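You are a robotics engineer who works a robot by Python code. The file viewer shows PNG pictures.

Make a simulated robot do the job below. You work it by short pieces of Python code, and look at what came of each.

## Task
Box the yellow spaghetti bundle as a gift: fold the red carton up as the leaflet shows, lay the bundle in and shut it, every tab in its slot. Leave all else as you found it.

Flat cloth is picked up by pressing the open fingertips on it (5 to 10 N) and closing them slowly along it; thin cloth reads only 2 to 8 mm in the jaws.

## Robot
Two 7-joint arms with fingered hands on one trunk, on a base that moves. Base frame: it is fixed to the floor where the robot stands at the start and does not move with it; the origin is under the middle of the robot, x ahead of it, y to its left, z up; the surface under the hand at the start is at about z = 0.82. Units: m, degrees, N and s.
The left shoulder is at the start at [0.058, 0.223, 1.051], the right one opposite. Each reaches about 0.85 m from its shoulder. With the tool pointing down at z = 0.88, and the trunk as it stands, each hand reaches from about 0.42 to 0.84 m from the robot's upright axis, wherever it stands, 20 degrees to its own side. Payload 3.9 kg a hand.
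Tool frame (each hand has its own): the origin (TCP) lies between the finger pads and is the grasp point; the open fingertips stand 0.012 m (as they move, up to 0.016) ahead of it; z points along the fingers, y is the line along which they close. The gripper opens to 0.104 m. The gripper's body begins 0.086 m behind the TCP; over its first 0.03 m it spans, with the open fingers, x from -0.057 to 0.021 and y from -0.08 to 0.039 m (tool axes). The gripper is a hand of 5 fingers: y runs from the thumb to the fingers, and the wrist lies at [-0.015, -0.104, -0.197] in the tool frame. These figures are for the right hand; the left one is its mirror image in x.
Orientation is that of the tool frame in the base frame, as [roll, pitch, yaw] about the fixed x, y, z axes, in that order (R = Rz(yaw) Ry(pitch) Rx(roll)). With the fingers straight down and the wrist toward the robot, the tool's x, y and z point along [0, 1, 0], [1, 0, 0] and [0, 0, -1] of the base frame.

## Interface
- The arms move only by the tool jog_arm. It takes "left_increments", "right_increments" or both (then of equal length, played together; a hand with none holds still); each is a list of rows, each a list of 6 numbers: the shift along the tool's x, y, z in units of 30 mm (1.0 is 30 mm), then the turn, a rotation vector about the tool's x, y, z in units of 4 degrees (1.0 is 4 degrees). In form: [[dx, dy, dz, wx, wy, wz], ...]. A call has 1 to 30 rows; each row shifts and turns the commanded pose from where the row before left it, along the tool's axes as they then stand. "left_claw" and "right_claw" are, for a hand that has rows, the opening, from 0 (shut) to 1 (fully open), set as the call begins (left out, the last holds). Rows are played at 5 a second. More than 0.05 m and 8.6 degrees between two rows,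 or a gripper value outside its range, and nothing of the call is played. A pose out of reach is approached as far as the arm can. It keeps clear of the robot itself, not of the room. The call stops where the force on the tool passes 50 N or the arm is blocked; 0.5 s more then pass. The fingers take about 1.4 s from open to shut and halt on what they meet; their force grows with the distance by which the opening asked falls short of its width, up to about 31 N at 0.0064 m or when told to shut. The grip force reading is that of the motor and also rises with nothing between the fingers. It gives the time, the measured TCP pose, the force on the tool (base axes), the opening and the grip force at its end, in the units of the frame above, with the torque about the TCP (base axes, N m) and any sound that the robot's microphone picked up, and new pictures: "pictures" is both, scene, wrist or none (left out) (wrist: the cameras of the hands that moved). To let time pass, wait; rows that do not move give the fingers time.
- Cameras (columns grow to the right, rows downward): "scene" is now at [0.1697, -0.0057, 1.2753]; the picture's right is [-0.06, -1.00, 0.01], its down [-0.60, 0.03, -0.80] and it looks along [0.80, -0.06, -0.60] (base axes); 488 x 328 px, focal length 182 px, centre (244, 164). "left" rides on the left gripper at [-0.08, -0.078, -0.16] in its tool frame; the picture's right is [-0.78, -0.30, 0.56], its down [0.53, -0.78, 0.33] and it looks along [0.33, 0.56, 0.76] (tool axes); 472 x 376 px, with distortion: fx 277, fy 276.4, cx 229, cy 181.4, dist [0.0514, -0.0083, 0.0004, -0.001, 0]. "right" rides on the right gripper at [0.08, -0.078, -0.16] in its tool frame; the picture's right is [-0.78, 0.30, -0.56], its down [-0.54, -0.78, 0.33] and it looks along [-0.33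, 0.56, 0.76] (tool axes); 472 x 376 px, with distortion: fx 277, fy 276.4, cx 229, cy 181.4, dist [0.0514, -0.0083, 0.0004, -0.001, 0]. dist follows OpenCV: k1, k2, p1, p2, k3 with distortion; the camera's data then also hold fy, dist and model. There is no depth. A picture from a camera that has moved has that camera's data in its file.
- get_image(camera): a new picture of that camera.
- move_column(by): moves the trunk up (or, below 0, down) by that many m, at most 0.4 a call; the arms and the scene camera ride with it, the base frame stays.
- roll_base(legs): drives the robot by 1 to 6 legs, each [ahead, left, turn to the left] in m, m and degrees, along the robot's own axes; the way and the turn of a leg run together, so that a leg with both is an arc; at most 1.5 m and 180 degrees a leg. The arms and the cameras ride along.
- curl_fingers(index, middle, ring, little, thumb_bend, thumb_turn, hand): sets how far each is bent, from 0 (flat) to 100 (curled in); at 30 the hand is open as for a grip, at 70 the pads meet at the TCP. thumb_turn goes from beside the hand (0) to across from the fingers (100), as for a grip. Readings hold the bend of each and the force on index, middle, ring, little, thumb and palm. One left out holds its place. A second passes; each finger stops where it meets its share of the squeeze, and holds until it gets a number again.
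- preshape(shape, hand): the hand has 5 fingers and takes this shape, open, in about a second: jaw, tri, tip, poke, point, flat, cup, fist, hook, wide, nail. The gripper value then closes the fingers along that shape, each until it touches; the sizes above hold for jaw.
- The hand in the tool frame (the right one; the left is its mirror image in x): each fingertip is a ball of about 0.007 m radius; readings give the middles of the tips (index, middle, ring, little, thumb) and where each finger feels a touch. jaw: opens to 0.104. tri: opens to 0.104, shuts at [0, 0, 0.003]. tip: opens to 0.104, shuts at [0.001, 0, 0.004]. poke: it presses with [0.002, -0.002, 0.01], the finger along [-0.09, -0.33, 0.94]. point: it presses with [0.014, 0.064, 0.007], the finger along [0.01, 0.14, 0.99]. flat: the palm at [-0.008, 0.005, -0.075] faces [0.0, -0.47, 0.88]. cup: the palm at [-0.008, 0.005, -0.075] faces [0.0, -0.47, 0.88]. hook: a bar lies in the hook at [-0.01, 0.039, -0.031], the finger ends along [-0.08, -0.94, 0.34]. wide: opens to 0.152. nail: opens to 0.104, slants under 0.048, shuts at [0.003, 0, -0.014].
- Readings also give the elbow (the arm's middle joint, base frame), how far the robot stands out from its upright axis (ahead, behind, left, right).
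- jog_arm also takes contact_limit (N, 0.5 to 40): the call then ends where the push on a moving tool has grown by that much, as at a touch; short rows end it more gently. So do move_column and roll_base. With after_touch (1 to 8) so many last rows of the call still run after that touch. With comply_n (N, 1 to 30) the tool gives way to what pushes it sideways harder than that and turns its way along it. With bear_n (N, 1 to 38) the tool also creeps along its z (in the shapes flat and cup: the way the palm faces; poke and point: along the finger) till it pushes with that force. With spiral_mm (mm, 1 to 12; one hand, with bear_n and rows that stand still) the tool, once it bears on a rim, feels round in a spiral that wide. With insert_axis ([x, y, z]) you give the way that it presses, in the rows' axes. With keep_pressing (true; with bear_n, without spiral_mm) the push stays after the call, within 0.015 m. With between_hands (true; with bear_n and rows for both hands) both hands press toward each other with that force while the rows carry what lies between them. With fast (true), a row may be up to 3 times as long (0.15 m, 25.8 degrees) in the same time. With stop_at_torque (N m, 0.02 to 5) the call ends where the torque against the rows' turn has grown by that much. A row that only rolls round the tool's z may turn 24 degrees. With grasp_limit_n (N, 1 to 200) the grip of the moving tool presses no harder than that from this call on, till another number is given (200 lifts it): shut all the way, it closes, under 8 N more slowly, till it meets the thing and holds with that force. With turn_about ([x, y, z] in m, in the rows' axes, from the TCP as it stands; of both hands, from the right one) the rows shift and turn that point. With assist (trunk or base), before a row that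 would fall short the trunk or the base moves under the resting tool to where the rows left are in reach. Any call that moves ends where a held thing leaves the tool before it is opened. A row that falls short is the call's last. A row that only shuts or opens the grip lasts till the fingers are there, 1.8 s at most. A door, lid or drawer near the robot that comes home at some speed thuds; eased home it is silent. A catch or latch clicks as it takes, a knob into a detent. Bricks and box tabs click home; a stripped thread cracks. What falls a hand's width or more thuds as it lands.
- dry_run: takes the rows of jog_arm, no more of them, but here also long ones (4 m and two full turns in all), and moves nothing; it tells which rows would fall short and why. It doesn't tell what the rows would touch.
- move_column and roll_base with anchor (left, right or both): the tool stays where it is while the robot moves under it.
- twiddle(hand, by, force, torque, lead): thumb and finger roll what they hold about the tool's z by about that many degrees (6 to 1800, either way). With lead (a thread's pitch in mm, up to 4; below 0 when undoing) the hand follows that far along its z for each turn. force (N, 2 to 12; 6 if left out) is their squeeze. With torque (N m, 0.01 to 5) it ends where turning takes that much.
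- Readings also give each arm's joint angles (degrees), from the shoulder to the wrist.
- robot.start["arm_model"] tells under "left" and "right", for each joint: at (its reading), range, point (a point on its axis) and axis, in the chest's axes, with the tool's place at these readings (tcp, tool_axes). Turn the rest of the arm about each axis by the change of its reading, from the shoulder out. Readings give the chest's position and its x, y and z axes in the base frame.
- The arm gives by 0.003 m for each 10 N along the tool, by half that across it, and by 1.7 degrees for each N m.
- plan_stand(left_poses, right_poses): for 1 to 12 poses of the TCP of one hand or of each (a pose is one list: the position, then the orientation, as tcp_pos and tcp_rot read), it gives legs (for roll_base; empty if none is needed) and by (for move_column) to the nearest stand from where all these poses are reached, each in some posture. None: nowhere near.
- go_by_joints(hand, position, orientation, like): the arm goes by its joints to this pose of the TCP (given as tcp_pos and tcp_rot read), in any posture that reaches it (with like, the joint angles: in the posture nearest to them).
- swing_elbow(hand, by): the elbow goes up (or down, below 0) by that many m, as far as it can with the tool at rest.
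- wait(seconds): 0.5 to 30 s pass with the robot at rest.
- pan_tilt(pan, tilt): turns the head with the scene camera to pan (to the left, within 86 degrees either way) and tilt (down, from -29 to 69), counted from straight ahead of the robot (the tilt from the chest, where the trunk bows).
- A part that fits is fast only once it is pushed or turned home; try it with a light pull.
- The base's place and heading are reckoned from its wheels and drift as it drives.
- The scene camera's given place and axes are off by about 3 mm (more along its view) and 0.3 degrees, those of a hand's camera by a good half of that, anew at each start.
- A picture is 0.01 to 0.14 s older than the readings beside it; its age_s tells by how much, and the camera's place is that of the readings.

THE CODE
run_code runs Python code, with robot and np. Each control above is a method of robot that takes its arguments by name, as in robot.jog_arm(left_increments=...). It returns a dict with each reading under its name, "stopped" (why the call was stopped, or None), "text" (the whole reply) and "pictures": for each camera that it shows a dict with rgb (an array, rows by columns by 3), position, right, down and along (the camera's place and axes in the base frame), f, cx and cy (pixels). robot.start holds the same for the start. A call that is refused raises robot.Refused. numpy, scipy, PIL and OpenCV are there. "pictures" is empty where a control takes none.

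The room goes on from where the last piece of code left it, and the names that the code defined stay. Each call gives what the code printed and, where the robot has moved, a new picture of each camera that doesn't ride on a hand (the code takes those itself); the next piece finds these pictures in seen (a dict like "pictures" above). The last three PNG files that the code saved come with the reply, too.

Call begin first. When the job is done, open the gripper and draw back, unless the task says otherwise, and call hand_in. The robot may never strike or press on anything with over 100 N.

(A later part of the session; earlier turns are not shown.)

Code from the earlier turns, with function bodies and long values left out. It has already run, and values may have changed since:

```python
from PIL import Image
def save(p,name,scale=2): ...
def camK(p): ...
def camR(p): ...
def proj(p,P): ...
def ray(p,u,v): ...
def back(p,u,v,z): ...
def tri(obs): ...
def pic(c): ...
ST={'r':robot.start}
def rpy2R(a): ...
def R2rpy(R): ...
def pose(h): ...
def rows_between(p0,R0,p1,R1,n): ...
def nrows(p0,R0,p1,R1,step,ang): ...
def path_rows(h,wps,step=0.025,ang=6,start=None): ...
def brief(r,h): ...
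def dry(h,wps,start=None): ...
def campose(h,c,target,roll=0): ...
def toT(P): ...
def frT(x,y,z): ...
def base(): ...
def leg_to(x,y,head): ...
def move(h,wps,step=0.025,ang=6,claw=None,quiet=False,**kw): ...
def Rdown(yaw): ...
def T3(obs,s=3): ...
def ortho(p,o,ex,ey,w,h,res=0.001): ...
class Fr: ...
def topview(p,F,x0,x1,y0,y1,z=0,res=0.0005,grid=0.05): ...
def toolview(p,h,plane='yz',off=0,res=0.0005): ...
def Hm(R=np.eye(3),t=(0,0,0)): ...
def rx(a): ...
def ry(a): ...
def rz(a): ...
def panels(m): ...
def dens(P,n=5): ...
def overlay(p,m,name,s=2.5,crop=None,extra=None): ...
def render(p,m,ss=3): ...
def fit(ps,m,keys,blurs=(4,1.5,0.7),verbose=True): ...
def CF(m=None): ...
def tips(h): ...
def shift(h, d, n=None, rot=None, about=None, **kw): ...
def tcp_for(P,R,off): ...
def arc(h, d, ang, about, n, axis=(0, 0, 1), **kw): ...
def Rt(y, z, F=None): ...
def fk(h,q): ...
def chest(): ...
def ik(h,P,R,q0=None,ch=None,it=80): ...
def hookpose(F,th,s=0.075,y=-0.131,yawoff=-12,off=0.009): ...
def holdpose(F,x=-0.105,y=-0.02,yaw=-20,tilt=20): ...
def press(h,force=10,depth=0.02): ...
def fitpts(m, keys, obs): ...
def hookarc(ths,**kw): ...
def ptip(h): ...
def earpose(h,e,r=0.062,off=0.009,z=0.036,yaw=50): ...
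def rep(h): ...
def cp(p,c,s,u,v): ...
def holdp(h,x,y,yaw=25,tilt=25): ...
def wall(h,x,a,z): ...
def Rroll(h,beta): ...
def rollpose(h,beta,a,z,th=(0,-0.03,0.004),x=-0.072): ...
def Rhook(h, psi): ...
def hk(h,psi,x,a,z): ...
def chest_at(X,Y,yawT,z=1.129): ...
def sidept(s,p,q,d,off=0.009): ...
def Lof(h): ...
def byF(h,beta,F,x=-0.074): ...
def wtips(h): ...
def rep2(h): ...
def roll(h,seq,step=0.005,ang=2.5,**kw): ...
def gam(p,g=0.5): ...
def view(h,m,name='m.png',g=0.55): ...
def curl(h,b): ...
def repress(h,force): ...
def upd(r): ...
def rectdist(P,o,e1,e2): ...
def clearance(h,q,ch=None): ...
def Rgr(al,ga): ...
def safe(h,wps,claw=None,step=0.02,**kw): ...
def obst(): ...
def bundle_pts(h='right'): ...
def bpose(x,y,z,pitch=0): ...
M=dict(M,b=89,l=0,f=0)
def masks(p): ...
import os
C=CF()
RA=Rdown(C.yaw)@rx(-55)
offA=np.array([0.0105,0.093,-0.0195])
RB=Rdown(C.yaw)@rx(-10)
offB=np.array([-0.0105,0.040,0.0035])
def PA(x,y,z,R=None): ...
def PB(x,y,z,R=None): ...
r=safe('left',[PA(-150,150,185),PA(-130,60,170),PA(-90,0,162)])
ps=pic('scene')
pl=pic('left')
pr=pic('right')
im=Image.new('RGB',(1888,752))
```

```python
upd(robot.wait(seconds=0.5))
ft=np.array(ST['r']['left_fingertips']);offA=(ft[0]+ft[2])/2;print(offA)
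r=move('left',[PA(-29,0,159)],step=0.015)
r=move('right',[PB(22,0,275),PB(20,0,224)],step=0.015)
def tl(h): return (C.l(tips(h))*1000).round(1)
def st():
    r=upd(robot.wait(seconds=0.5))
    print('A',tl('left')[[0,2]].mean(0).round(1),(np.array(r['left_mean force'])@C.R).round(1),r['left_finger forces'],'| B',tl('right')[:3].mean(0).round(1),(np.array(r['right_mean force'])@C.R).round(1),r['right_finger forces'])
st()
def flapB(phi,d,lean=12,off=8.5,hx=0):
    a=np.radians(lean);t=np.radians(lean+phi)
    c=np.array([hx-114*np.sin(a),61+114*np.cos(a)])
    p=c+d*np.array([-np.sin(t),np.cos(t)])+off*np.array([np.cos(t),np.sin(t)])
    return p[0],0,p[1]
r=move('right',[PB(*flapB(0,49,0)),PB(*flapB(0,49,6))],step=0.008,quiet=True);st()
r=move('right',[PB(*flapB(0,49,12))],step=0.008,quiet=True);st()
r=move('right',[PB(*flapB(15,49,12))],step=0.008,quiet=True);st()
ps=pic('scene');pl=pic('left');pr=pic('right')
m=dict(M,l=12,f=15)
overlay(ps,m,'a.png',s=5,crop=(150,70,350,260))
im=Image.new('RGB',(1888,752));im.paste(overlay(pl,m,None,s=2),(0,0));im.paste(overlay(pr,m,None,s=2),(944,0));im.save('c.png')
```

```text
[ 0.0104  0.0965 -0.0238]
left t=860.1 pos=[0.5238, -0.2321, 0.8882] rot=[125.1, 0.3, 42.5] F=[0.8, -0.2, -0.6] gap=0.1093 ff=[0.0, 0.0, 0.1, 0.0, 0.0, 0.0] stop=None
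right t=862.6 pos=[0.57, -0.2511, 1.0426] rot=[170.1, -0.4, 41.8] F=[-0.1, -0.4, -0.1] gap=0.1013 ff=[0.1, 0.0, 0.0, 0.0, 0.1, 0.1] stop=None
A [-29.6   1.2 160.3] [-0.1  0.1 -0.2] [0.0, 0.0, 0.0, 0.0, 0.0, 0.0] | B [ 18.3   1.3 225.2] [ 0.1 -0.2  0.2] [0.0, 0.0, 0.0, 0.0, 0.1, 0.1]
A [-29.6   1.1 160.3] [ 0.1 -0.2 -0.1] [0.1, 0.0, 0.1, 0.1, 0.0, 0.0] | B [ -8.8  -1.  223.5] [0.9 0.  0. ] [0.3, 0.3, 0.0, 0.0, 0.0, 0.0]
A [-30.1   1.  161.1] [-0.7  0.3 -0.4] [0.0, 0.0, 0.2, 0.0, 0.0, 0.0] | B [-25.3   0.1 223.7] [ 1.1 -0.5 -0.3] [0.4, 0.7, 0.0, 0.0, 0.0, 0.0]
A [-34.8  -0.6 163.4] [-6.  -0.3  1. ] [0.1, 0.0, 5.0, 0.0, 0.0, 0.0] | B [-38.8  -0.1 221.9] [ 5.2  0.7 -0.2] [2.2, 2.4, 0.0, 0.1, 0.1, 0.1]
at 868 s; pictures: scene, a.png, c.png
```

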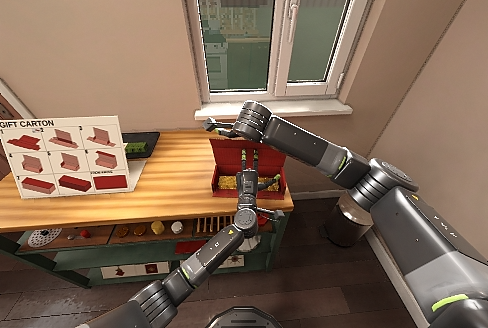

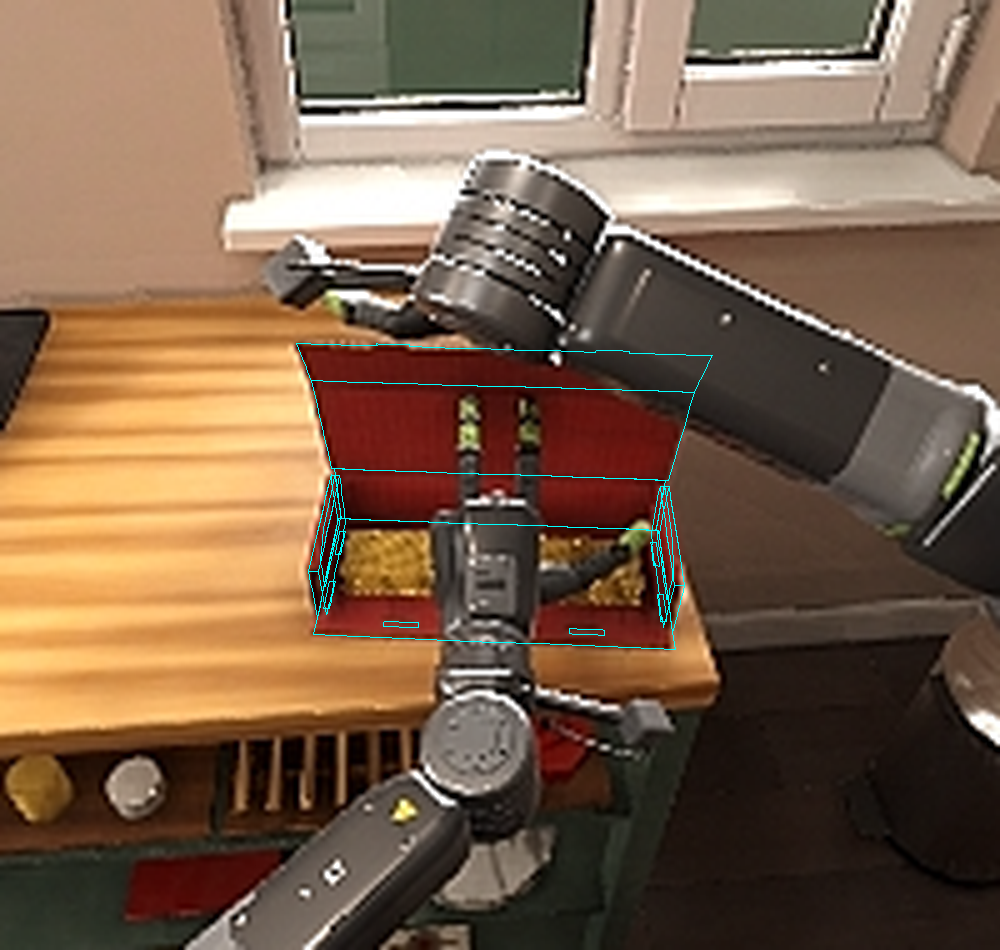

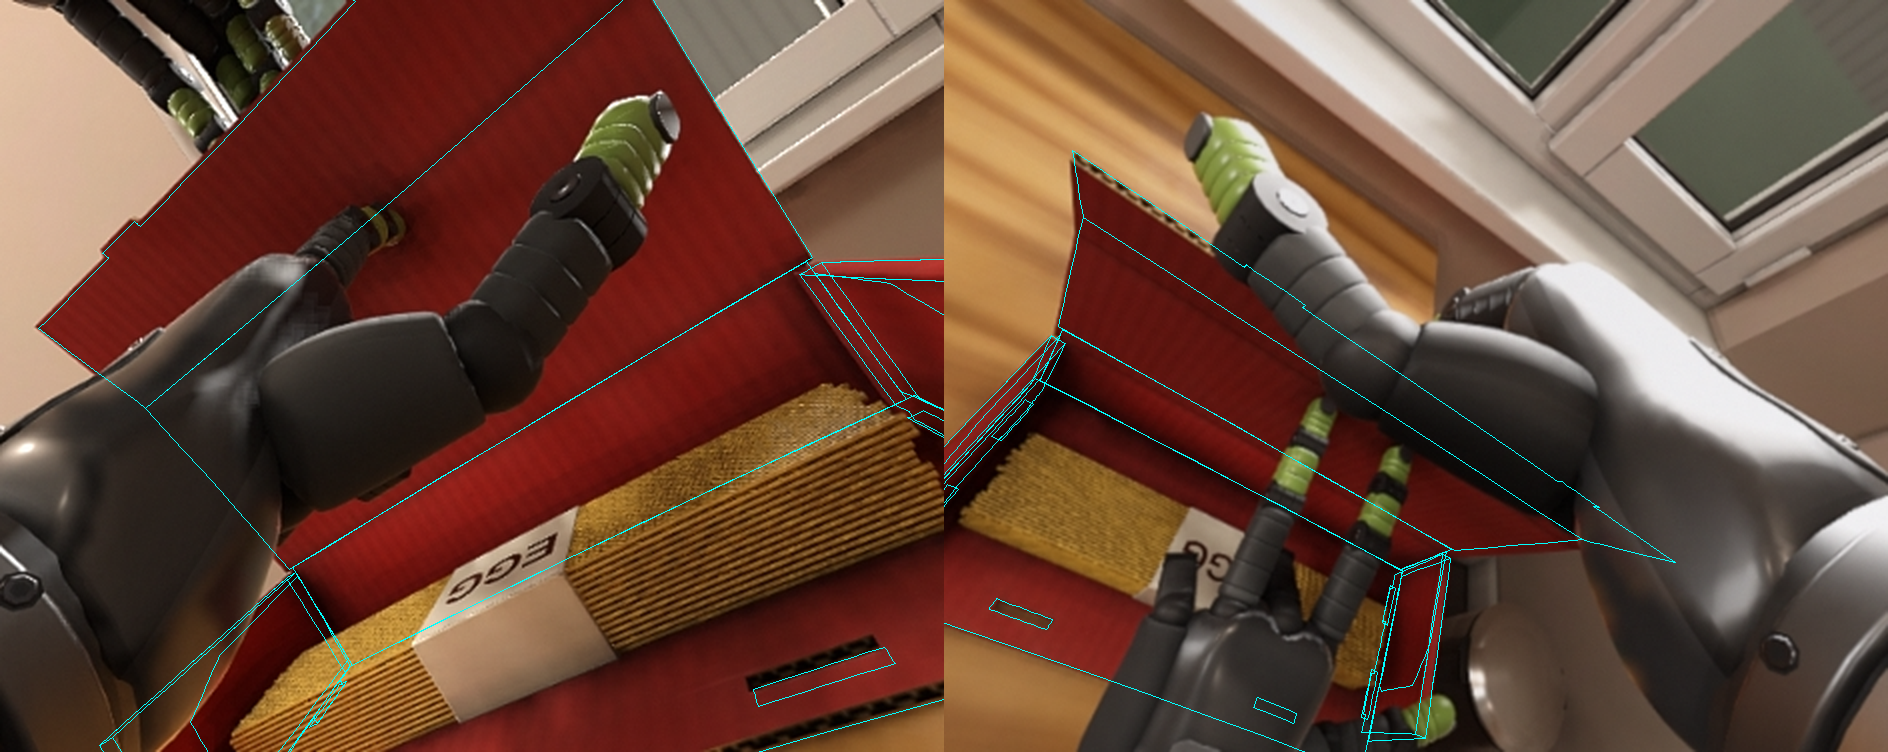

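```python
print(ST['r']['left_fingertips'],ST['r']['left_bend'],tl('left'))
r=shift('left',C.R@[0,0,-0.003],n=2);st()
for phi in (25,40):
    r=move('right',[PB(*flapB(phi,48,15))],step=0.006,quiet=True);st()
ps=pic('scene');pl=pic('left');pr=pic('right')
m=fit([ps,pl,pr],dict(M,l=15,f=38),['x','y','yaw','l','f'])
overlay(ps,m,'a.png',s=5,crop=(150,70,350,260))
im=Image.new('RGB',(1888,752));im.paste(overlay(pl,m,None,s=2),(0,0));im.paste(overlay(pr,m,None,s=2),(944,0));im.save('c.png')
```

```text
[[-0.012, 0.0962, -0.0249], [0.0099, -0.007, -0.057], [0.0328, 0.0975, -0.0236], [0.0363, -0.0094, -0.0669], [-0.0931, 0.0112, -0.0666]] [0.0, 100.0, 0.0, 100.0, 40.0, 12.0] [[ -35.6  -23.   163.3]
 [-120.1   -2.    95.6]
 [ -34.1   21.8  163.5]
 [-129.8   24.3   99.1]
 [-117.  -104.9  116.5]]
left t=869.2 pos=[0.5226, -0.2309, 0.8885] rot=[124.7, 0.3, 42.5] F=[-1.5, 2.1, 0.7] gap=0.1102 ff=[2.1, 0.0, 0.3, 0.0, 0.1, 0.1] stop=None
A [-34.    0.1 162.8] [-4.4 -0.   0.5] [0.4, 0.0, 5.5, 0.1, 0.0, 0.1] | B [-40.3  -1.3 222. ] [4.4 1.  2.6] [2.7, 2.6, 0.0, 0.1, 0.0, 0.0]
A [-31.   -0.4 152.6] [-4.6 -0.1 -0.5] [0.3, 0.0, 5.8, 0.0, 0.0, 0.0] | B [-49.7   2.8 214.7] [4.3 0.7 1.8] [3.4, 2.0, 0.5, 0.0, 0.0, 0.0]
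A [-32.8   3.  154.9] [-7.   0.5 -4.6] [6.1, 0.0, 0.1, 0.0, 0.0, 0.0] | B [-67.1  -2.1 206.4] [ 6.3 -0.7  4.8] [2.2, 3.5, 0.0, 0.0, 0.0, 0.0]
fit {'x': 0.5911, 'y': -0.2944, 'yaw': -49.919, 'l': 29.7366, 'f': 14.8198} T [0.227  0.1575 0.821 ] yawT -8.02 cost 1353.6
at 874 s; pictures: scene, a.png, c.png
```

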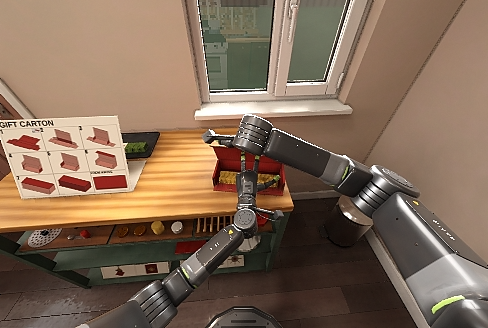

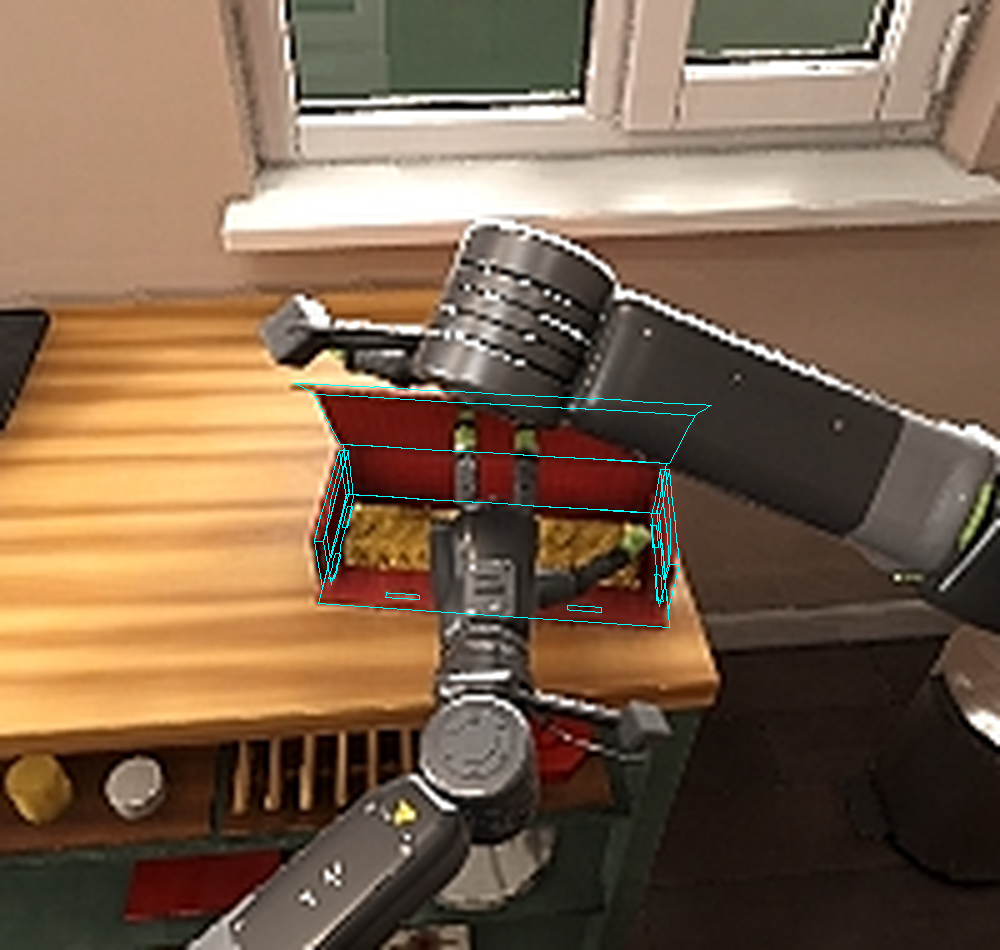

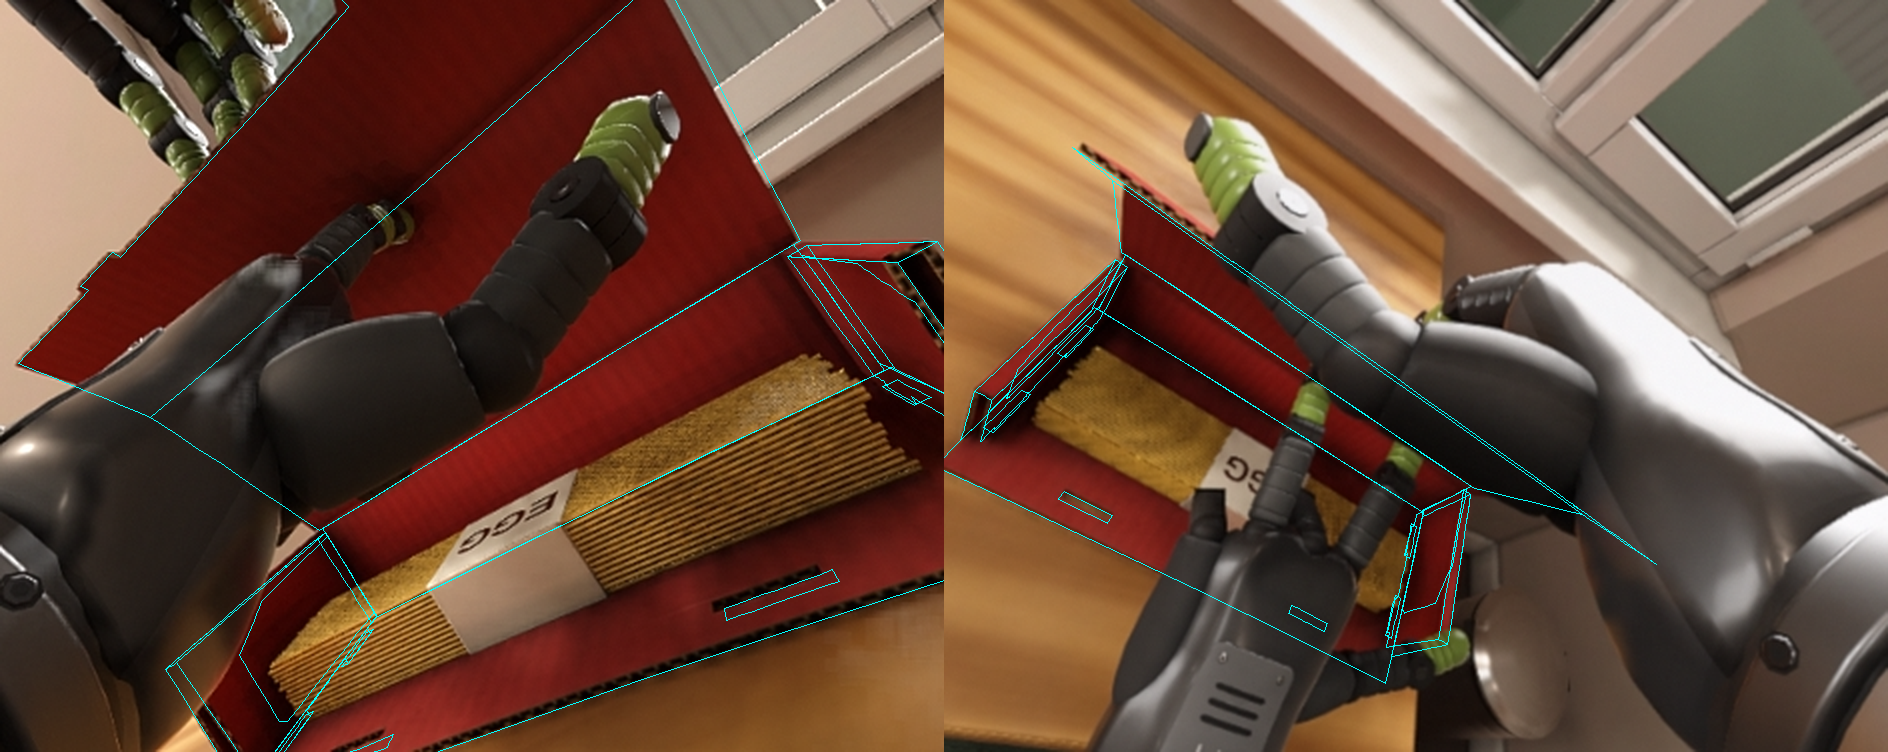

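```python
m2=fit([ps,pl,pr],dict(m,pitch=0),['x','y','z','yaw','pitch','b','l','f'])
overlay(ps,m2,'a.png',s=5,crop=(150,70,350,260))
im=Image.new('RGB',(1888,752));im.paste(overlay(pl,m2,None,s=2),(0,0));im.paste(overlay(pr,m2,None,s=2),(944,0));im.save('c.png')
overlay(pl,None,'b.png',s=3)
pn=panels(m2)
for h in ('left','right'):
    for k in ('lid','flap'):
        print(h,k,((np.c_[tips(h)*1000,np.ones(5)]@np.linalg.inv(pn[k][1]).T)[:3,:3]).round(1).tolist())
print(ST['r']['text'])
```

```text
fit {'x': 0.5916, 'y': -0.2945, 'z': 0.8211, 'yaw': -49.9218, 'pitch': 0.8389, 'b': 91.7169, 'l': 26.3699, 'f': 17.9204} T [0.2274 0.1578 0.8211] yawT -8.02 cost 1275.3
left lid [[108.1, -18.5, 9.4], [92.3, -3.2, 114.6], [112.3, 25.7, 8.8]]
left flap [[-2.7, -18.5, 10.7], [14.6, -3.2, 115.7], [1.1, 25.7, 8.9]]
right lid [[170.5, 18.6, 16.1], [169.6, -6.3, 16.0], [174.8, -20.6, 15.2]]
right flap [[58.7, 18.6, -2.0], [57.8, -6.3, -1.9], [62.5, -20.6, -4.2]]
t: 873.5
left_tcp_pos: [0.5231, -0.2298, 0.8854]
left_tcp_rot: [124.3, 0.4, 42.8]
left_force: [-1.7, 5.9, -3.7]
left_mean force: [-4.31, 5.52, -4.64]
left_torque: [-0.4, -0.07, 0.07]
left_finger_gap: 0.1098
left_gripper_force: 3.1
left_shape: fingers
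left_bend: [4.0, 100.0, 2.0, 100.0, 40.0, 12.0]
left_finger forces: [6.1, 0.0, 0.1, 0.0, 0.0, 0.0]
left_fingertips: [[-0.01, 0.0925, -0.0214], [0.0099, -0.007, -0.057], [0.0342, 0.0964, -0.0233], [0.0363, -0.0094, -0.0669], [-0.0931, 0.0112, -0.0666]]
left_touch: [[-0.0148, 0.1, -0.019], -, -, -, -]
left_joint angles: [22.3, 0.7, -48.0, 82.1, -72.1, -45.1, 85.0]
left_elbow: [0.3933, 0.2443, 0.8982]
right_tcp_pos: [0.5128, -0.1905, 1.0245]
right_tcp_rot: [169.8, 0.3, 42.1]
right_force: [1.2, -4.5, 3.0]
right_mean force: [3.7, -5.17, 4.75]
right_torque: [-0.12, -0.08, -0.05]
right_finger_gap: 0.097
right_gripper_force: 2.7
right_shape: fingers
right_bend: [46.0, 46.0, 49.0, 40.0, 39.0, 11.0]
right_finger forces: [2.2, 3.5, 0.0, 0.0, 0.0, 0.0]
right_fingertips: [[0.0107, 0.0371, 0.0048], [-0.0142, 0.0366, 0.0056], [-0.0285, 0.0353, 0.0004], [-0.0426, 0.0478, -0.0155], [0.0934, 0.0111, -0.0664]]
right_touch: [[0.0113, 0.033, 0.0086], [-0.0153, 0.0356, 0.0109], -, -, -]
right_joint angles: [72.8, 16.1, -67.7, 100.1, 27.6, -96.6, 69.7]
right_elbow: [0.1573, -0.2381, 1.1049]
trunk travel left (down, up): [-0.316, 0.075]
robot x, y, heading: [0.1375, 0.1994, -44.9]
stands out: [0.621, 0.358, 0.289, 0.362]
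chest position: [0.121, 0.2159, 1.2018]
chest axes: [[0.7077, -0.7061, -0.0237], [0.7063, 0.7079, 0.0004], [0.0165, -0.017, 0.9997]]
head pan, tilt: [0.0, 42.1]
at 874 s; pictures: a.png, c.png, b.png
```

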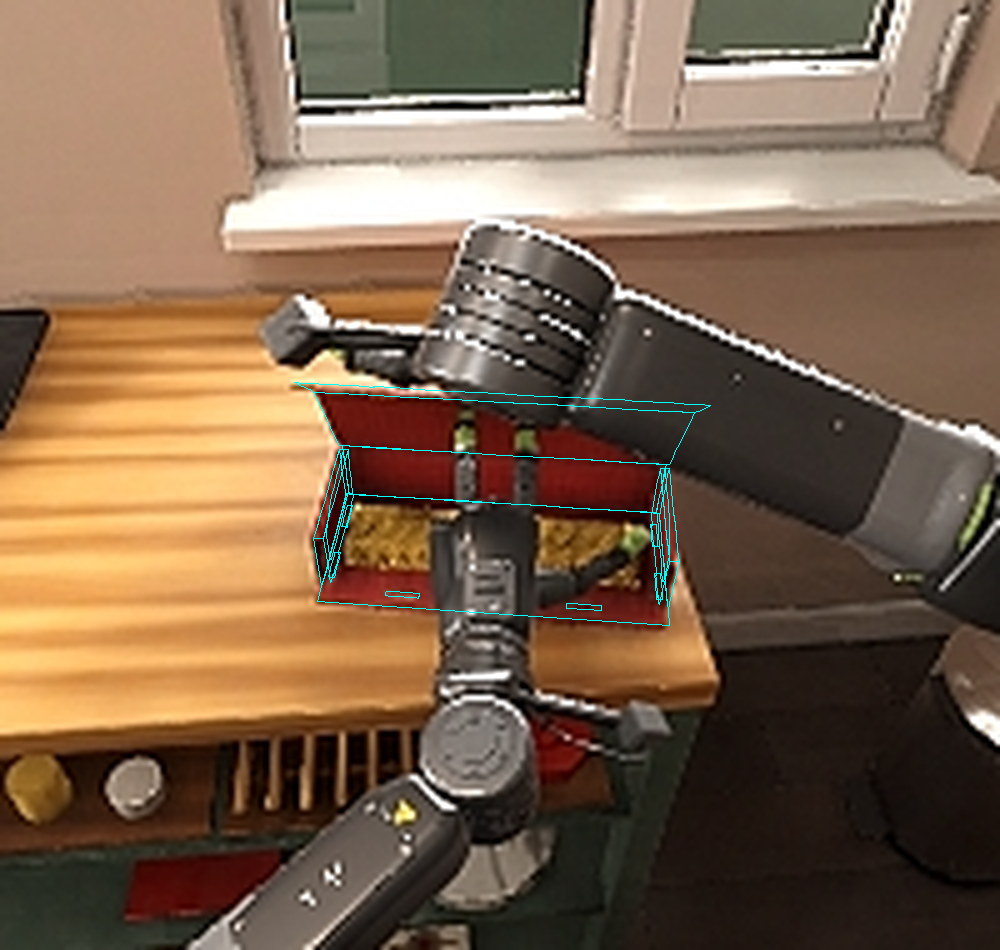

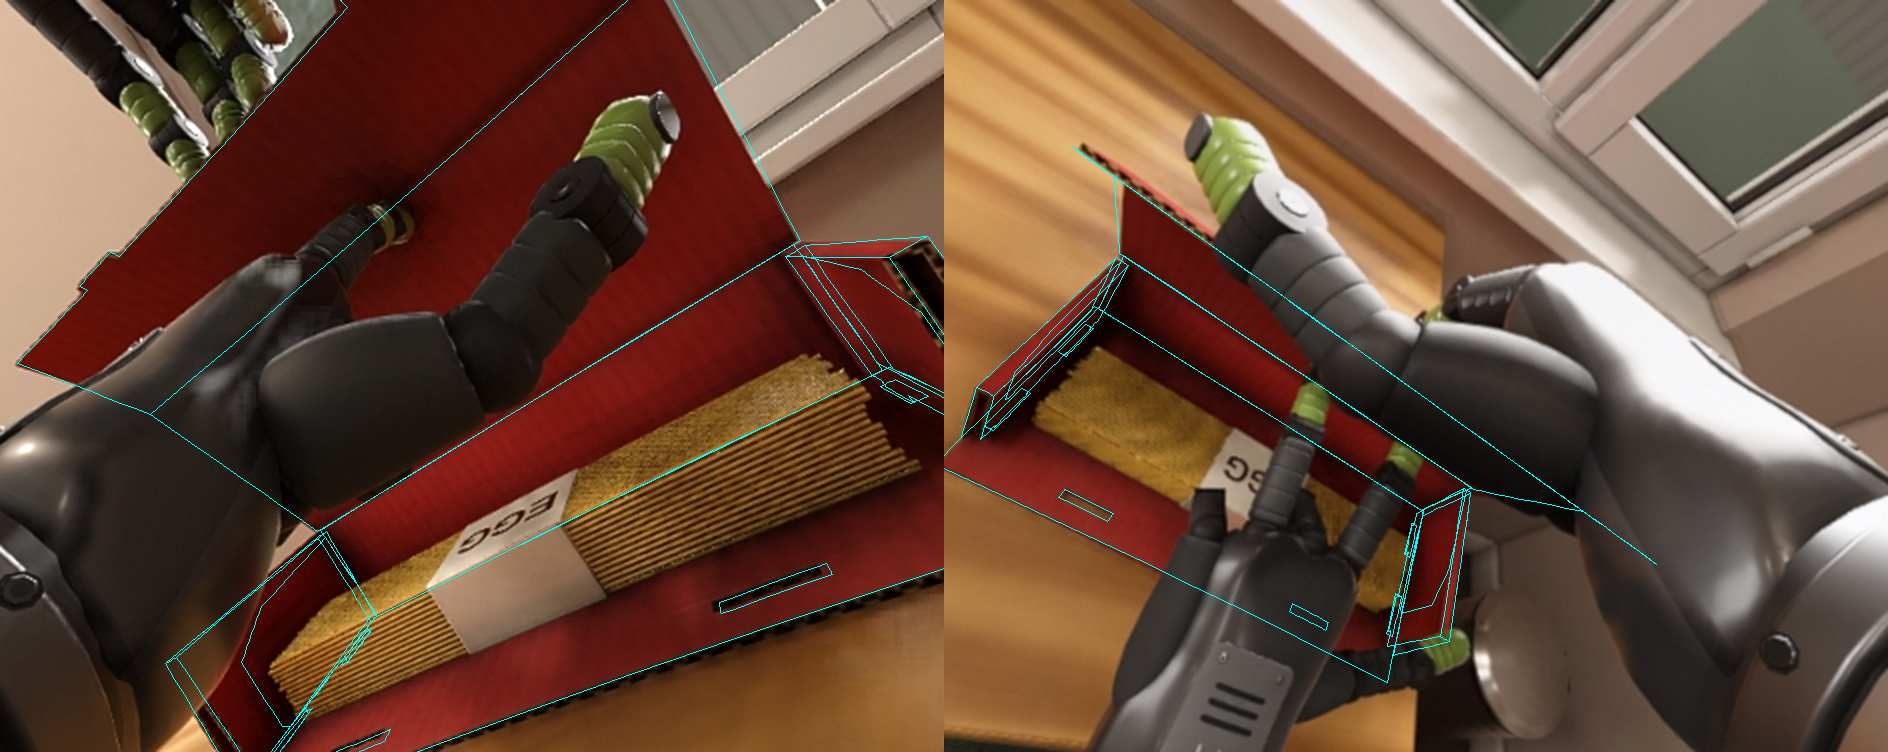

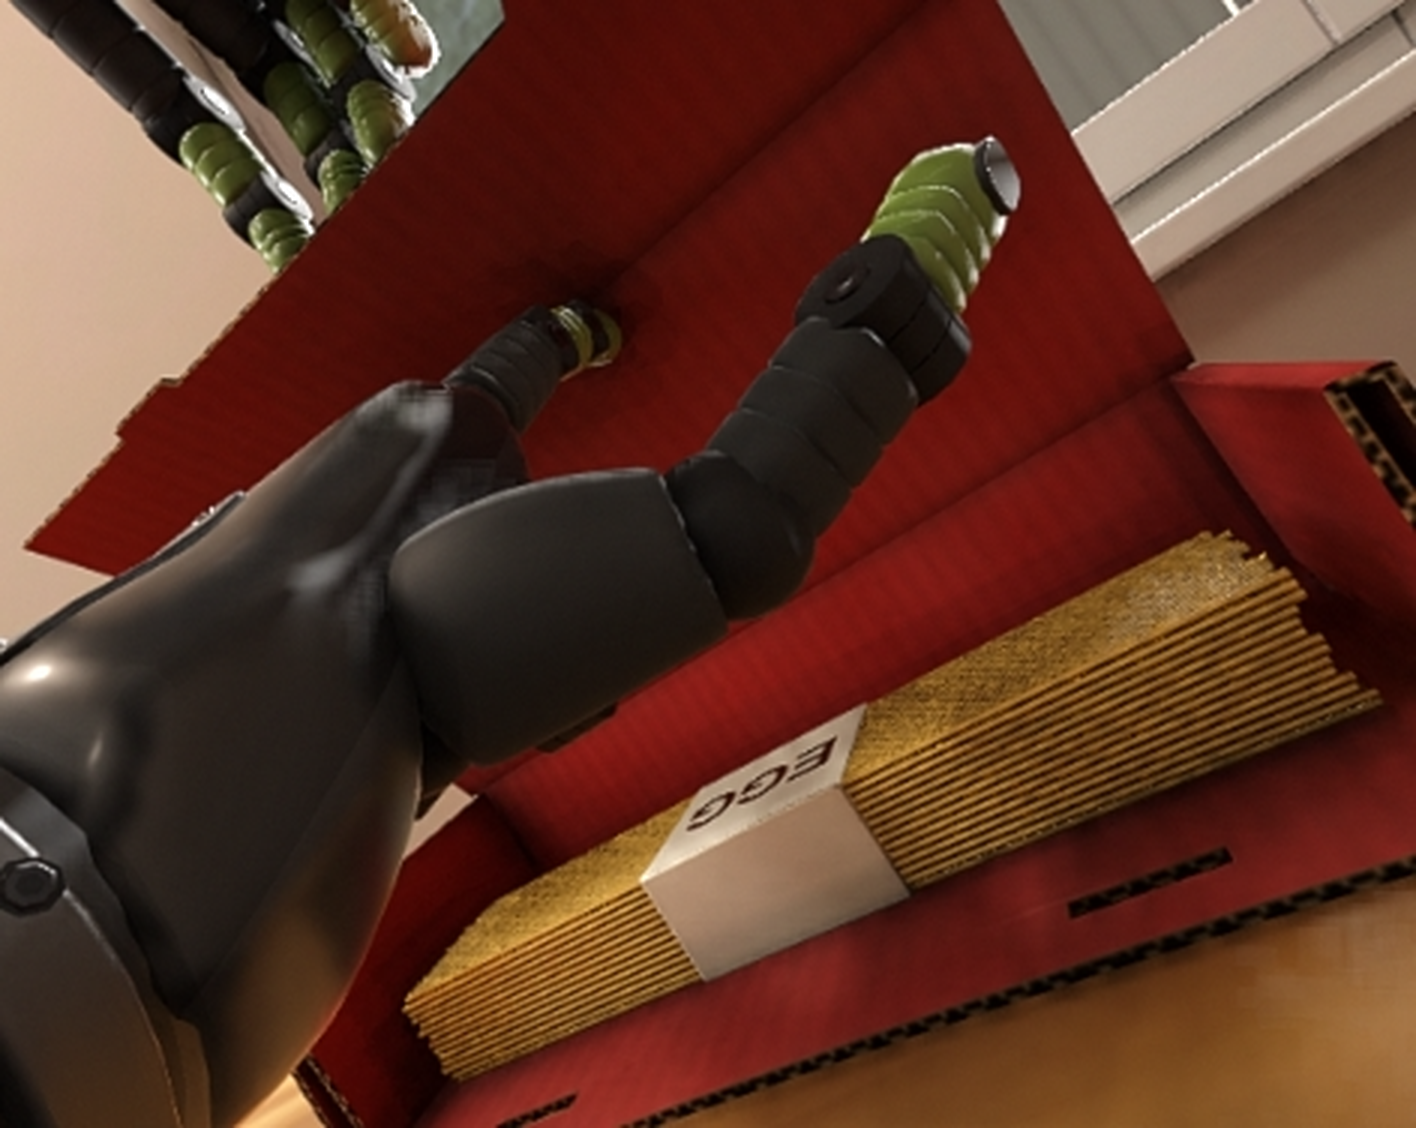

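```python
def onflap(m,phi,d,off,y=0):
    mm=dict(m,f=phi);Fm=panels(mm)['flap'][1]
    return (Fm@np.array([d,y,-off,1]))[:3]/1000
def inpan(m,k,P): 
    P=np.atleast_2d(P);return (np.c_[P*1000,np.ones(len(P))]@np.linalg.inv(panels(m)[k][1]).T)[:,:3]
def look(m,keys=('x','y','yaw','l','f'),blurs=(4,1.5,0.7)):
    global ps,pl,pr
    ps=pic('scene');pl=pic('left');pr=pic('right')
    return fit([ps,pl,pr],m,list(keys),blurs)
def show(m):
    overlay(ps,m,'a.png',s=5,crop=(150,70,350,260))
    im=Image.new('RGB',(1888,752));im.paste(overlay(pl,m,None,s=2),(0,0));im.paste(overlay(pr,m,None,s=2),(944,0));im.save('c.png')
m=dict(m,b=90,l=28.5,f=16)
def Btip(): return tips('right')[:2].mean(0)
print(inpan(m,'flap',Btip()))
for dphi in (12,14):
    u=inpan(m,'flap',Btip())[0]
    tgt=onflap(m,m['f']+dphi,u[0]-2.5,-u[2],u[1])
    r=shift('right',tgt-Btip(),n=4);st()
    m=look(dict(m,f=m['f']+dphi))
    print('B on flap',inpan(m,'flap',Btip()).round(1),'A on lid',inpan(m,'lid',tips('left')[[0,2]]).round(1).tolist())
show(m)
```

```text
[[58.0281  6.523  -3.343 ]]
right t=875.6 pos=[0.5079, -0.1828, 1.0151] rot=[169.5, 0.0, 42.3] F=[2.6, -0.5, 6.5] gap=0.1015 ff=[0.9, 5.5, 0.1, 0.2, 0.1, 0.0] stop=None
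A [-31.6   1.5 160. ] [-4.6  0.6 -5.8] [7.6, 0.0, 0.5, 0.0, 0.0, 0.0] | B [-73.5  -2.9 198.6] [4.2 0.3 5.7] [0.4, 6.0, 0.0, 0.1, 0.0, 0.0]
fit {'x': 0.5947, 'y': -0.2984, 'yaw': -48.8135, 'l': 28.8039, 'f': 24.9886} T [0.2324 0.1569 0.821 ] yawT -6.91 cost 3043.1
B on flap [[62.7  7.1  0.9]] A on lid [[118.3, -21.7, 7.6], [116.0, 28.8, 7.7]]
right t=877.6 pos=[0.5052, -0.1817, 1.0022] rot=[169.2, 0.2, 42.2] F=[1.7, -2.7, 6.7] gap=0.0996 ff=[0.1, 7.1, 0.1, 0.1, 0.0, 0.1] stop=None
A [-30.8   2.5 155.4] [-4.2 -0.8 -7.2] [0.0, 0.0, 10.0, 0.0, 0.0, 0.0] | B [-77.3  -1.8 185. ] [2.6 0.4 6.2] [0.0, 7.0, 0.1, 0.0, 0.0, 0.1]
fit {'x': 0.6077, 'y': -0.3174, 'yaw': -51.1599, 'l': 38.8671, 'f': 18.3182} T [0.2547 0.1514 0.821 ] yawT -9.26 cost 4140.6
B on flap [[69.5  5.   4.3]] A on lid [[123.6, -16.9, 8.5], [130.5, 24.6, 6.0]]
at 878 s; pictures: scene, a.png, c.png
```

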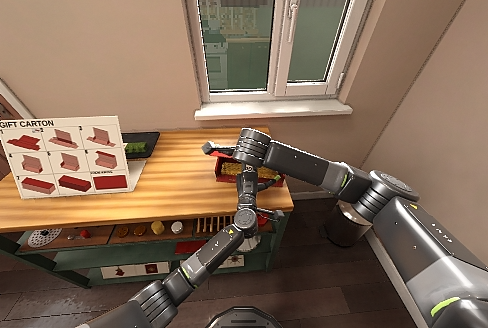

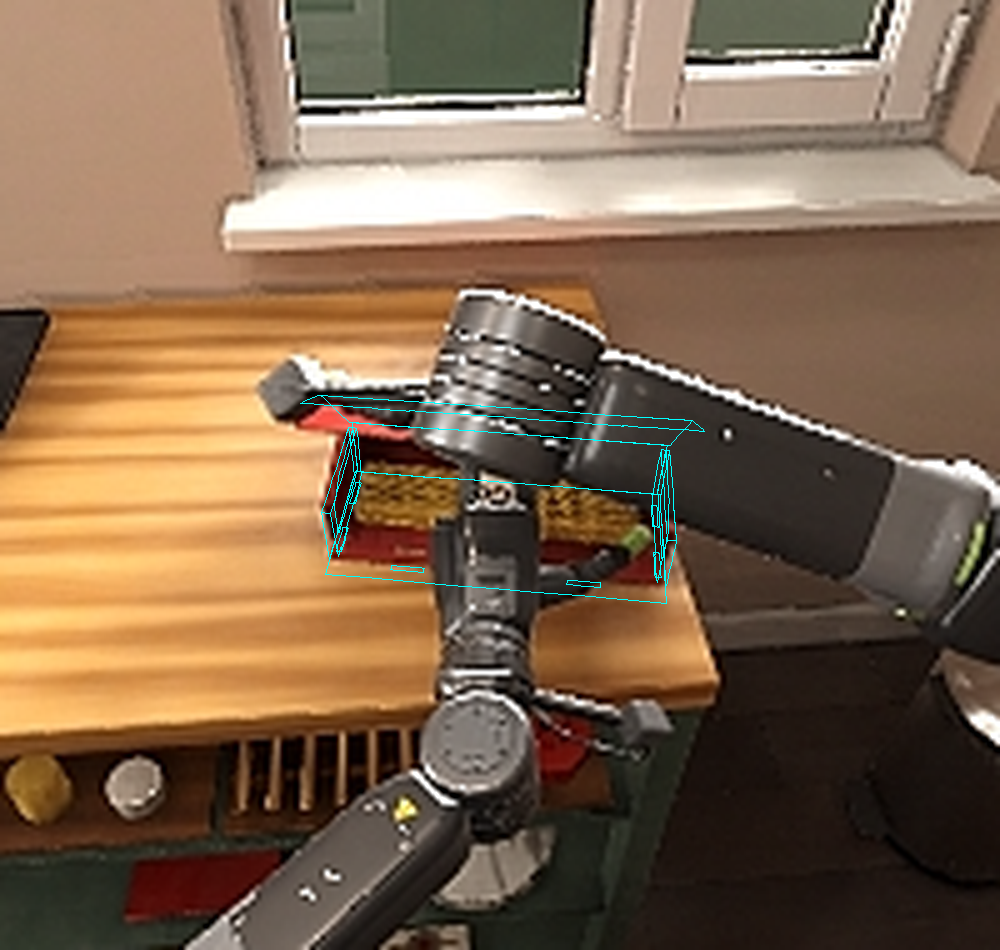

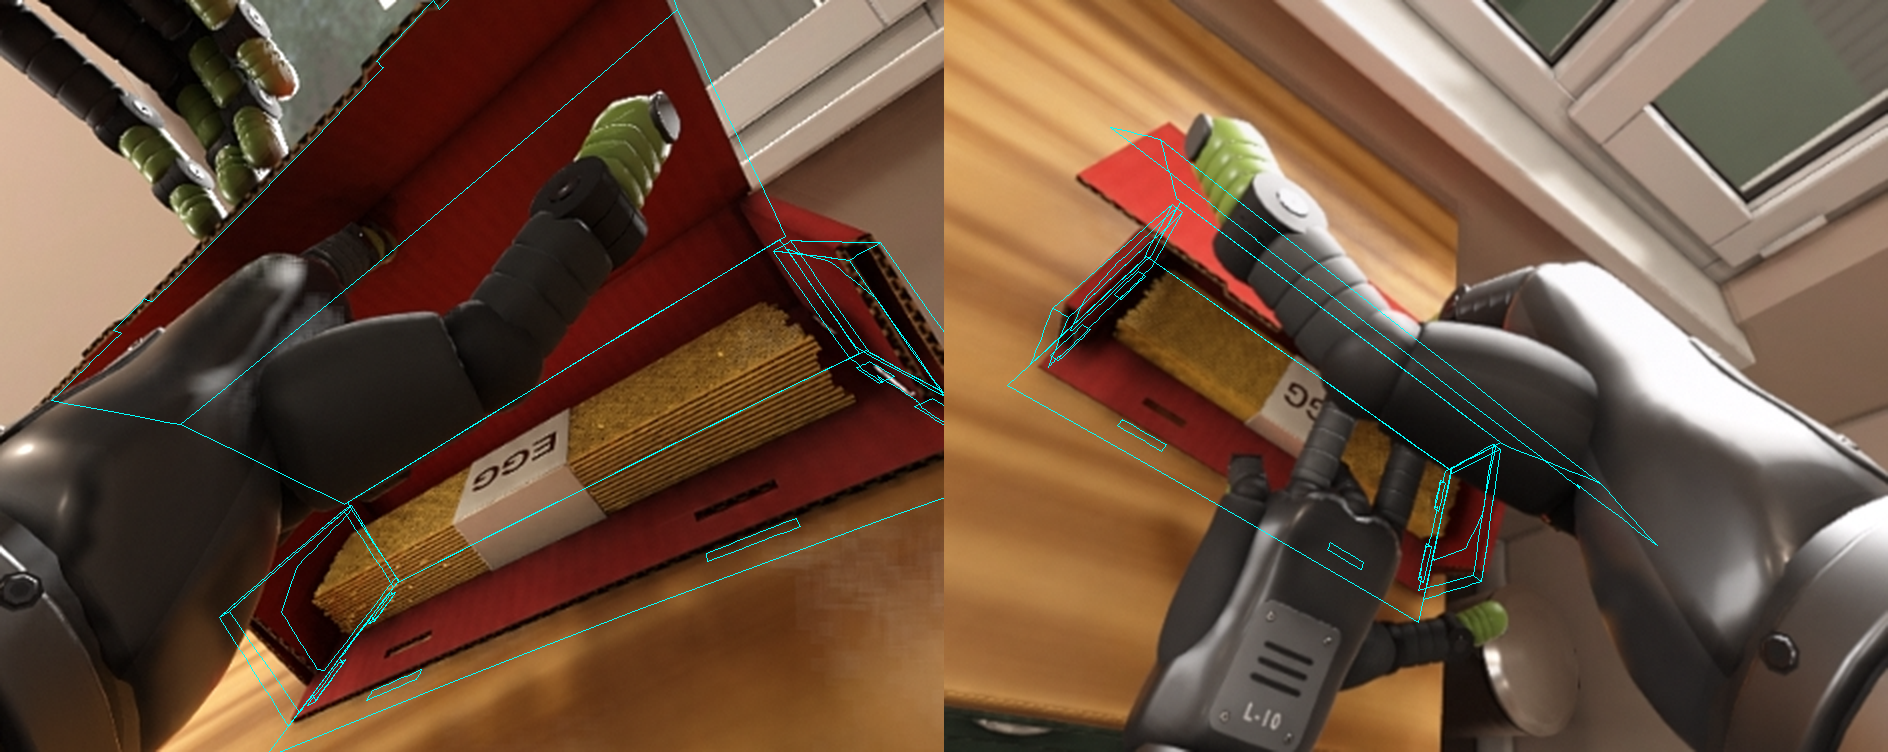

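```python
best=None
for pit,l0,f0 in ((-10,22,45),(-18,15,45)):
    C1=CF()
    P0=C.w(0.050,0.002,0)+[0,0,0.128*np.sin(np.radians(-pit))]
    m0=dict(m,x=P0[0],y=P0[1],z=P0[2],yaw=-50,pitch=pit,b=90,l=l0,f=f0)
    m3=fit([ps,pl,pr],m0,['x','y','z','yaw','pitch','l','f'],blurs=(6,3,1.5,0.7))
    best=m3
show(m3)
print('B on flap',inpan(m3,'flap',tips('right')[:3]).round(1).tolist(),'A on lid',inpan(m3,'lid',tips('left')[[0,2]]).round(1).tolist())
print(ST['r']['left_touch'],ST['r']['right_touch'])
```

```text
fit {'x': 0.6167, 'y': -0.3301, 'z': 0.8486, 'yaw': -50.7708, 'pitch': -11.8296, 'l': 34.9384, 'f': 36.4881} T [0.2698 0.148  0.8486] yawT -8.87 cost 3598.6
fit {'x': 0.6173, 'y': -0.3302, 'z': 0.8489, 'yaw': -50.5261, 'pitch': -12.0933, 'l': 34.6796, 'f': 36.2718} T [0.2704 0.1483 0.8489] yawT -8.63 cost 3595.9
B on flap [[53.3, 17.5, -12.5], [55.0, -3.0, -11.0], [52.8, -17.5, -15.6]] A on lid [[107.9, -15.2, 13.1], [114.1, 26.3, 9.3]]
[None, None, [0.0316, 0.1077, -0.0275], None, None] [None, [-0.0115, 0.0374, 0.0115], None, None, None]
at 878 s; pictures: a.png, c.png
```

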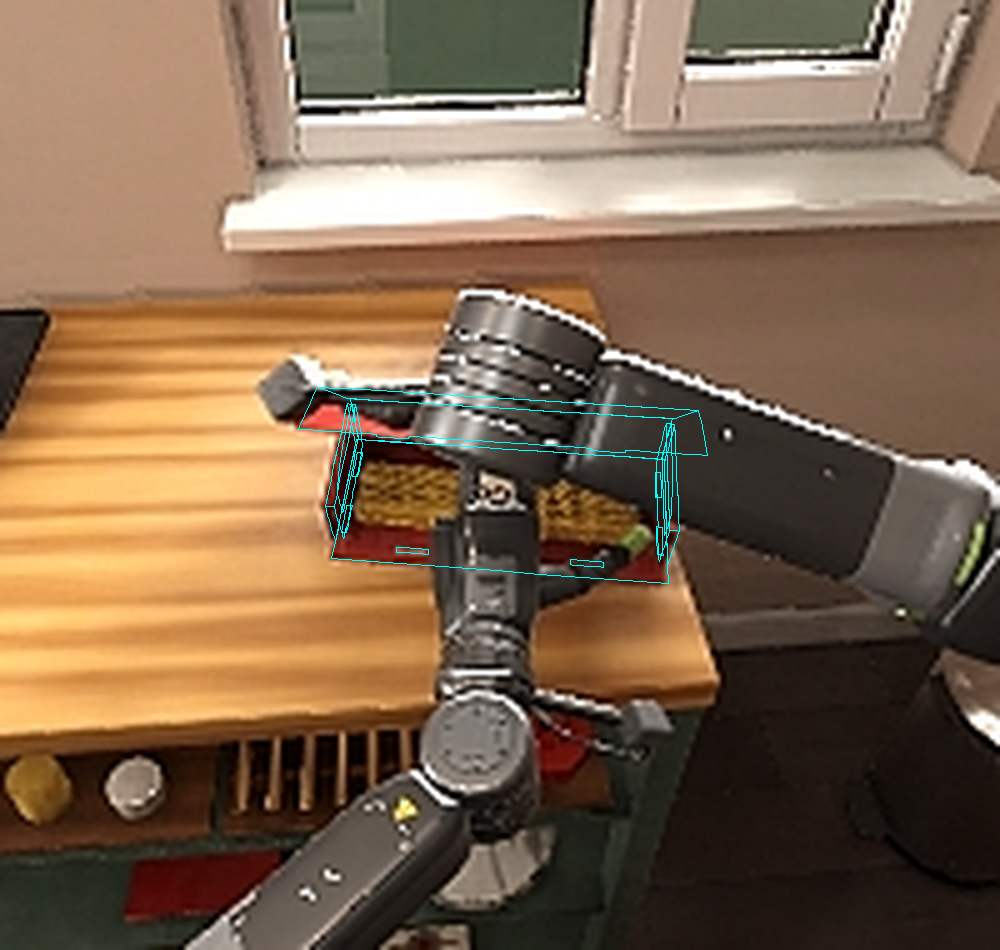

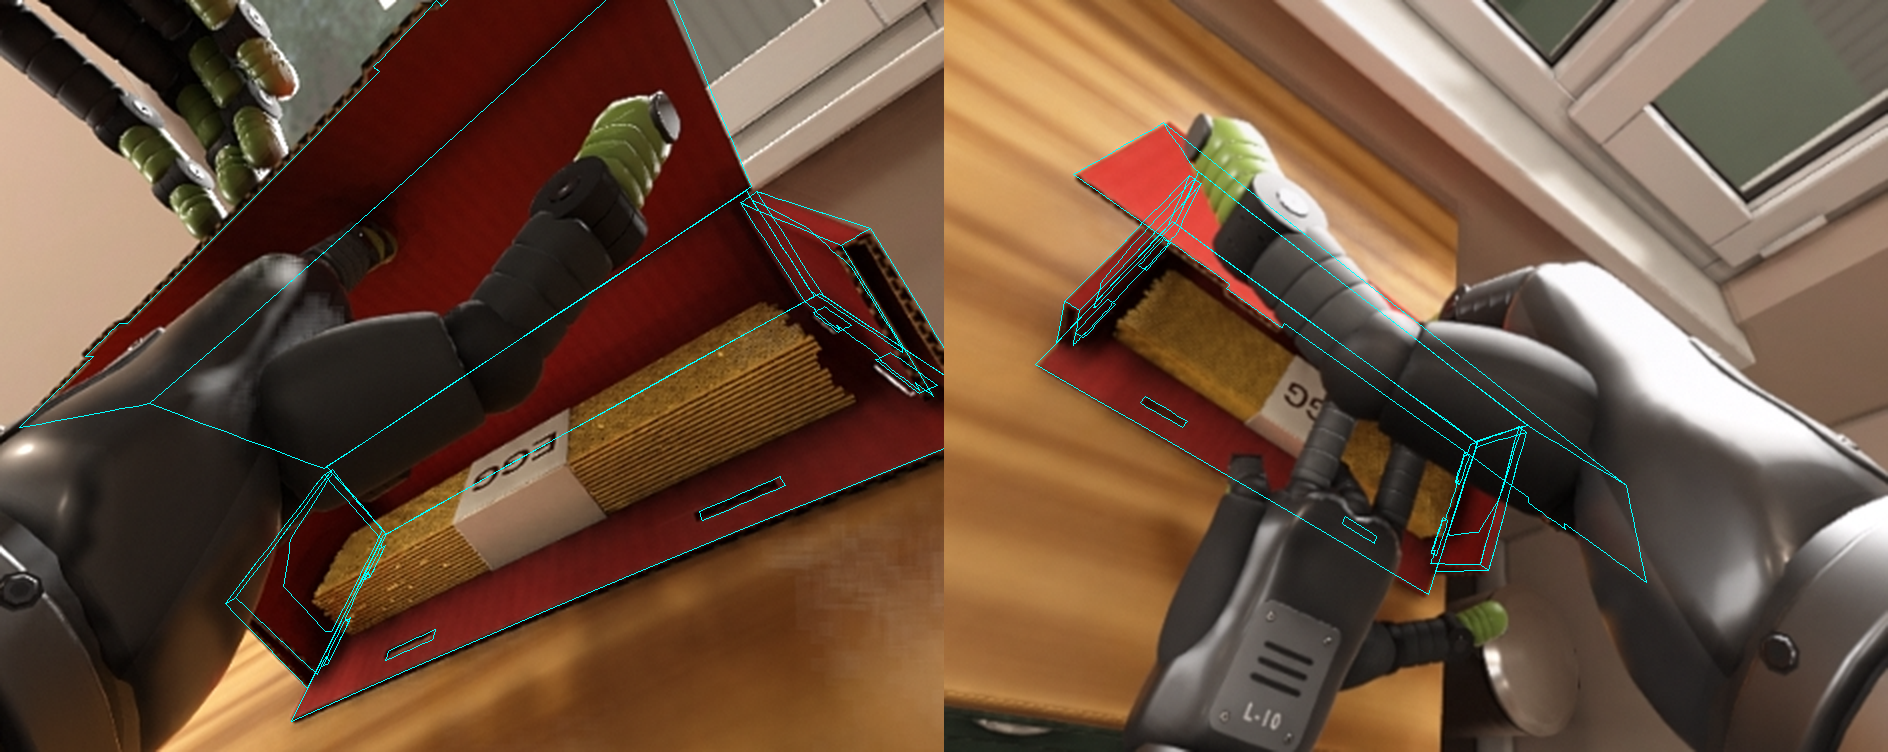

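```python
for (x,z) in ((-62,191),(-45,196),(-28,201),(-8,207),(20,219),(50,227),(75,232)):
    r=move('right',[PB(x,-3-0.04*(x+77),z)],step=0.006,quiet=True);st()
m=look(dict(M,x=0.6195,y=-0.333,yaw=-50.5,b=89,l=10,f=10),keys=('x','y','yaw','b','l','f'),blurs=(6,3,1.5,0.7))
show(m)
```

```text
A [-29.7   0.2 157.6] [-0.1  1.2 -4.3] [0.0, 0.0, 3.3, 0.1, 0.0, 0.0] | B [-67.   -5.9 187.6] [0.7 0.1 4.6] [0.0, 4.1, 0.0, 0.0, 0.0, 0.0]
A [-29.    4.4 158.2] [-0.6 -0.1 -1.6] [0.0, 0.0, 0.0, 0.0, 0.0, 0.0] | B [-47.7  -5.4 193.7] [ 1.2 -0.6  2.4] [0.0, 1.7, 0.0, 0.0, 0.0, 0.1]
A [-28.5   0.8 157.4] [ 0.3  0.1 -0.1] [0.0, 0.0, 0.0, 0.0, 0.1, 0.1] | B [-31.6  -5.7 201.3] [ 0.2 -0.1  0.2] [0.1, 0.0, 0.0, 0.0, 0.1, 0.0]
A [-28.5   0.8 157.4] [-0.2 -0.5 -0.2] [0.0, 0.0, 0.0, 0.1, 0.0, 0.0] | B [-10.8  -8.7 206.9] [-0.  -0.1 -0. ] [0.0, 0.0, 0.0, 0.1, 0.0, 0.0]
A [-28.6   0.4 157.6] [ 0.1 -0.3 -0. ] [0.0, 0.0, 0.1, 0.1, 0.1, 0.0] | B [ 17.2  -7.5 219.1] [-0.3  0.1  0.1] [0.0, 0.0, 1.5, 0.0, 0.0, 0.0]
A [-28.6   0.9 158.2] [-0.3  0.3 -0.5] [0.0, 0.0, 0.0, 0.0, 0.0, 0.1] | B [ 48.2  -9.7 229.1] [-1.1  0.1  0.2] [0.1, 0.1, 2.0, 0.1, 0.0, 0.0]
A [-28.6   1.1 158.2] [-0.2 -0.  -0.1] [0.0, 0.0, 0.0, 0.1, 0.0, 0.0] | B [ 71.  -11.  231.7] [-1.1  0.1  0.9] [1.0, 0.1, 0.0, 0.1, 0.0, 0.0]
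fit {'x': 0.6162, 'y': -0.3416, 'yaw': -54.0853, 'b': 82.7023, 'l': 3.0454, 'f': 20.0243} T [0.2772 0.1391 0.821 ] yawT -12.19 cost 4289.8
at 892 s; pictures: scene, a.png, c.png
```

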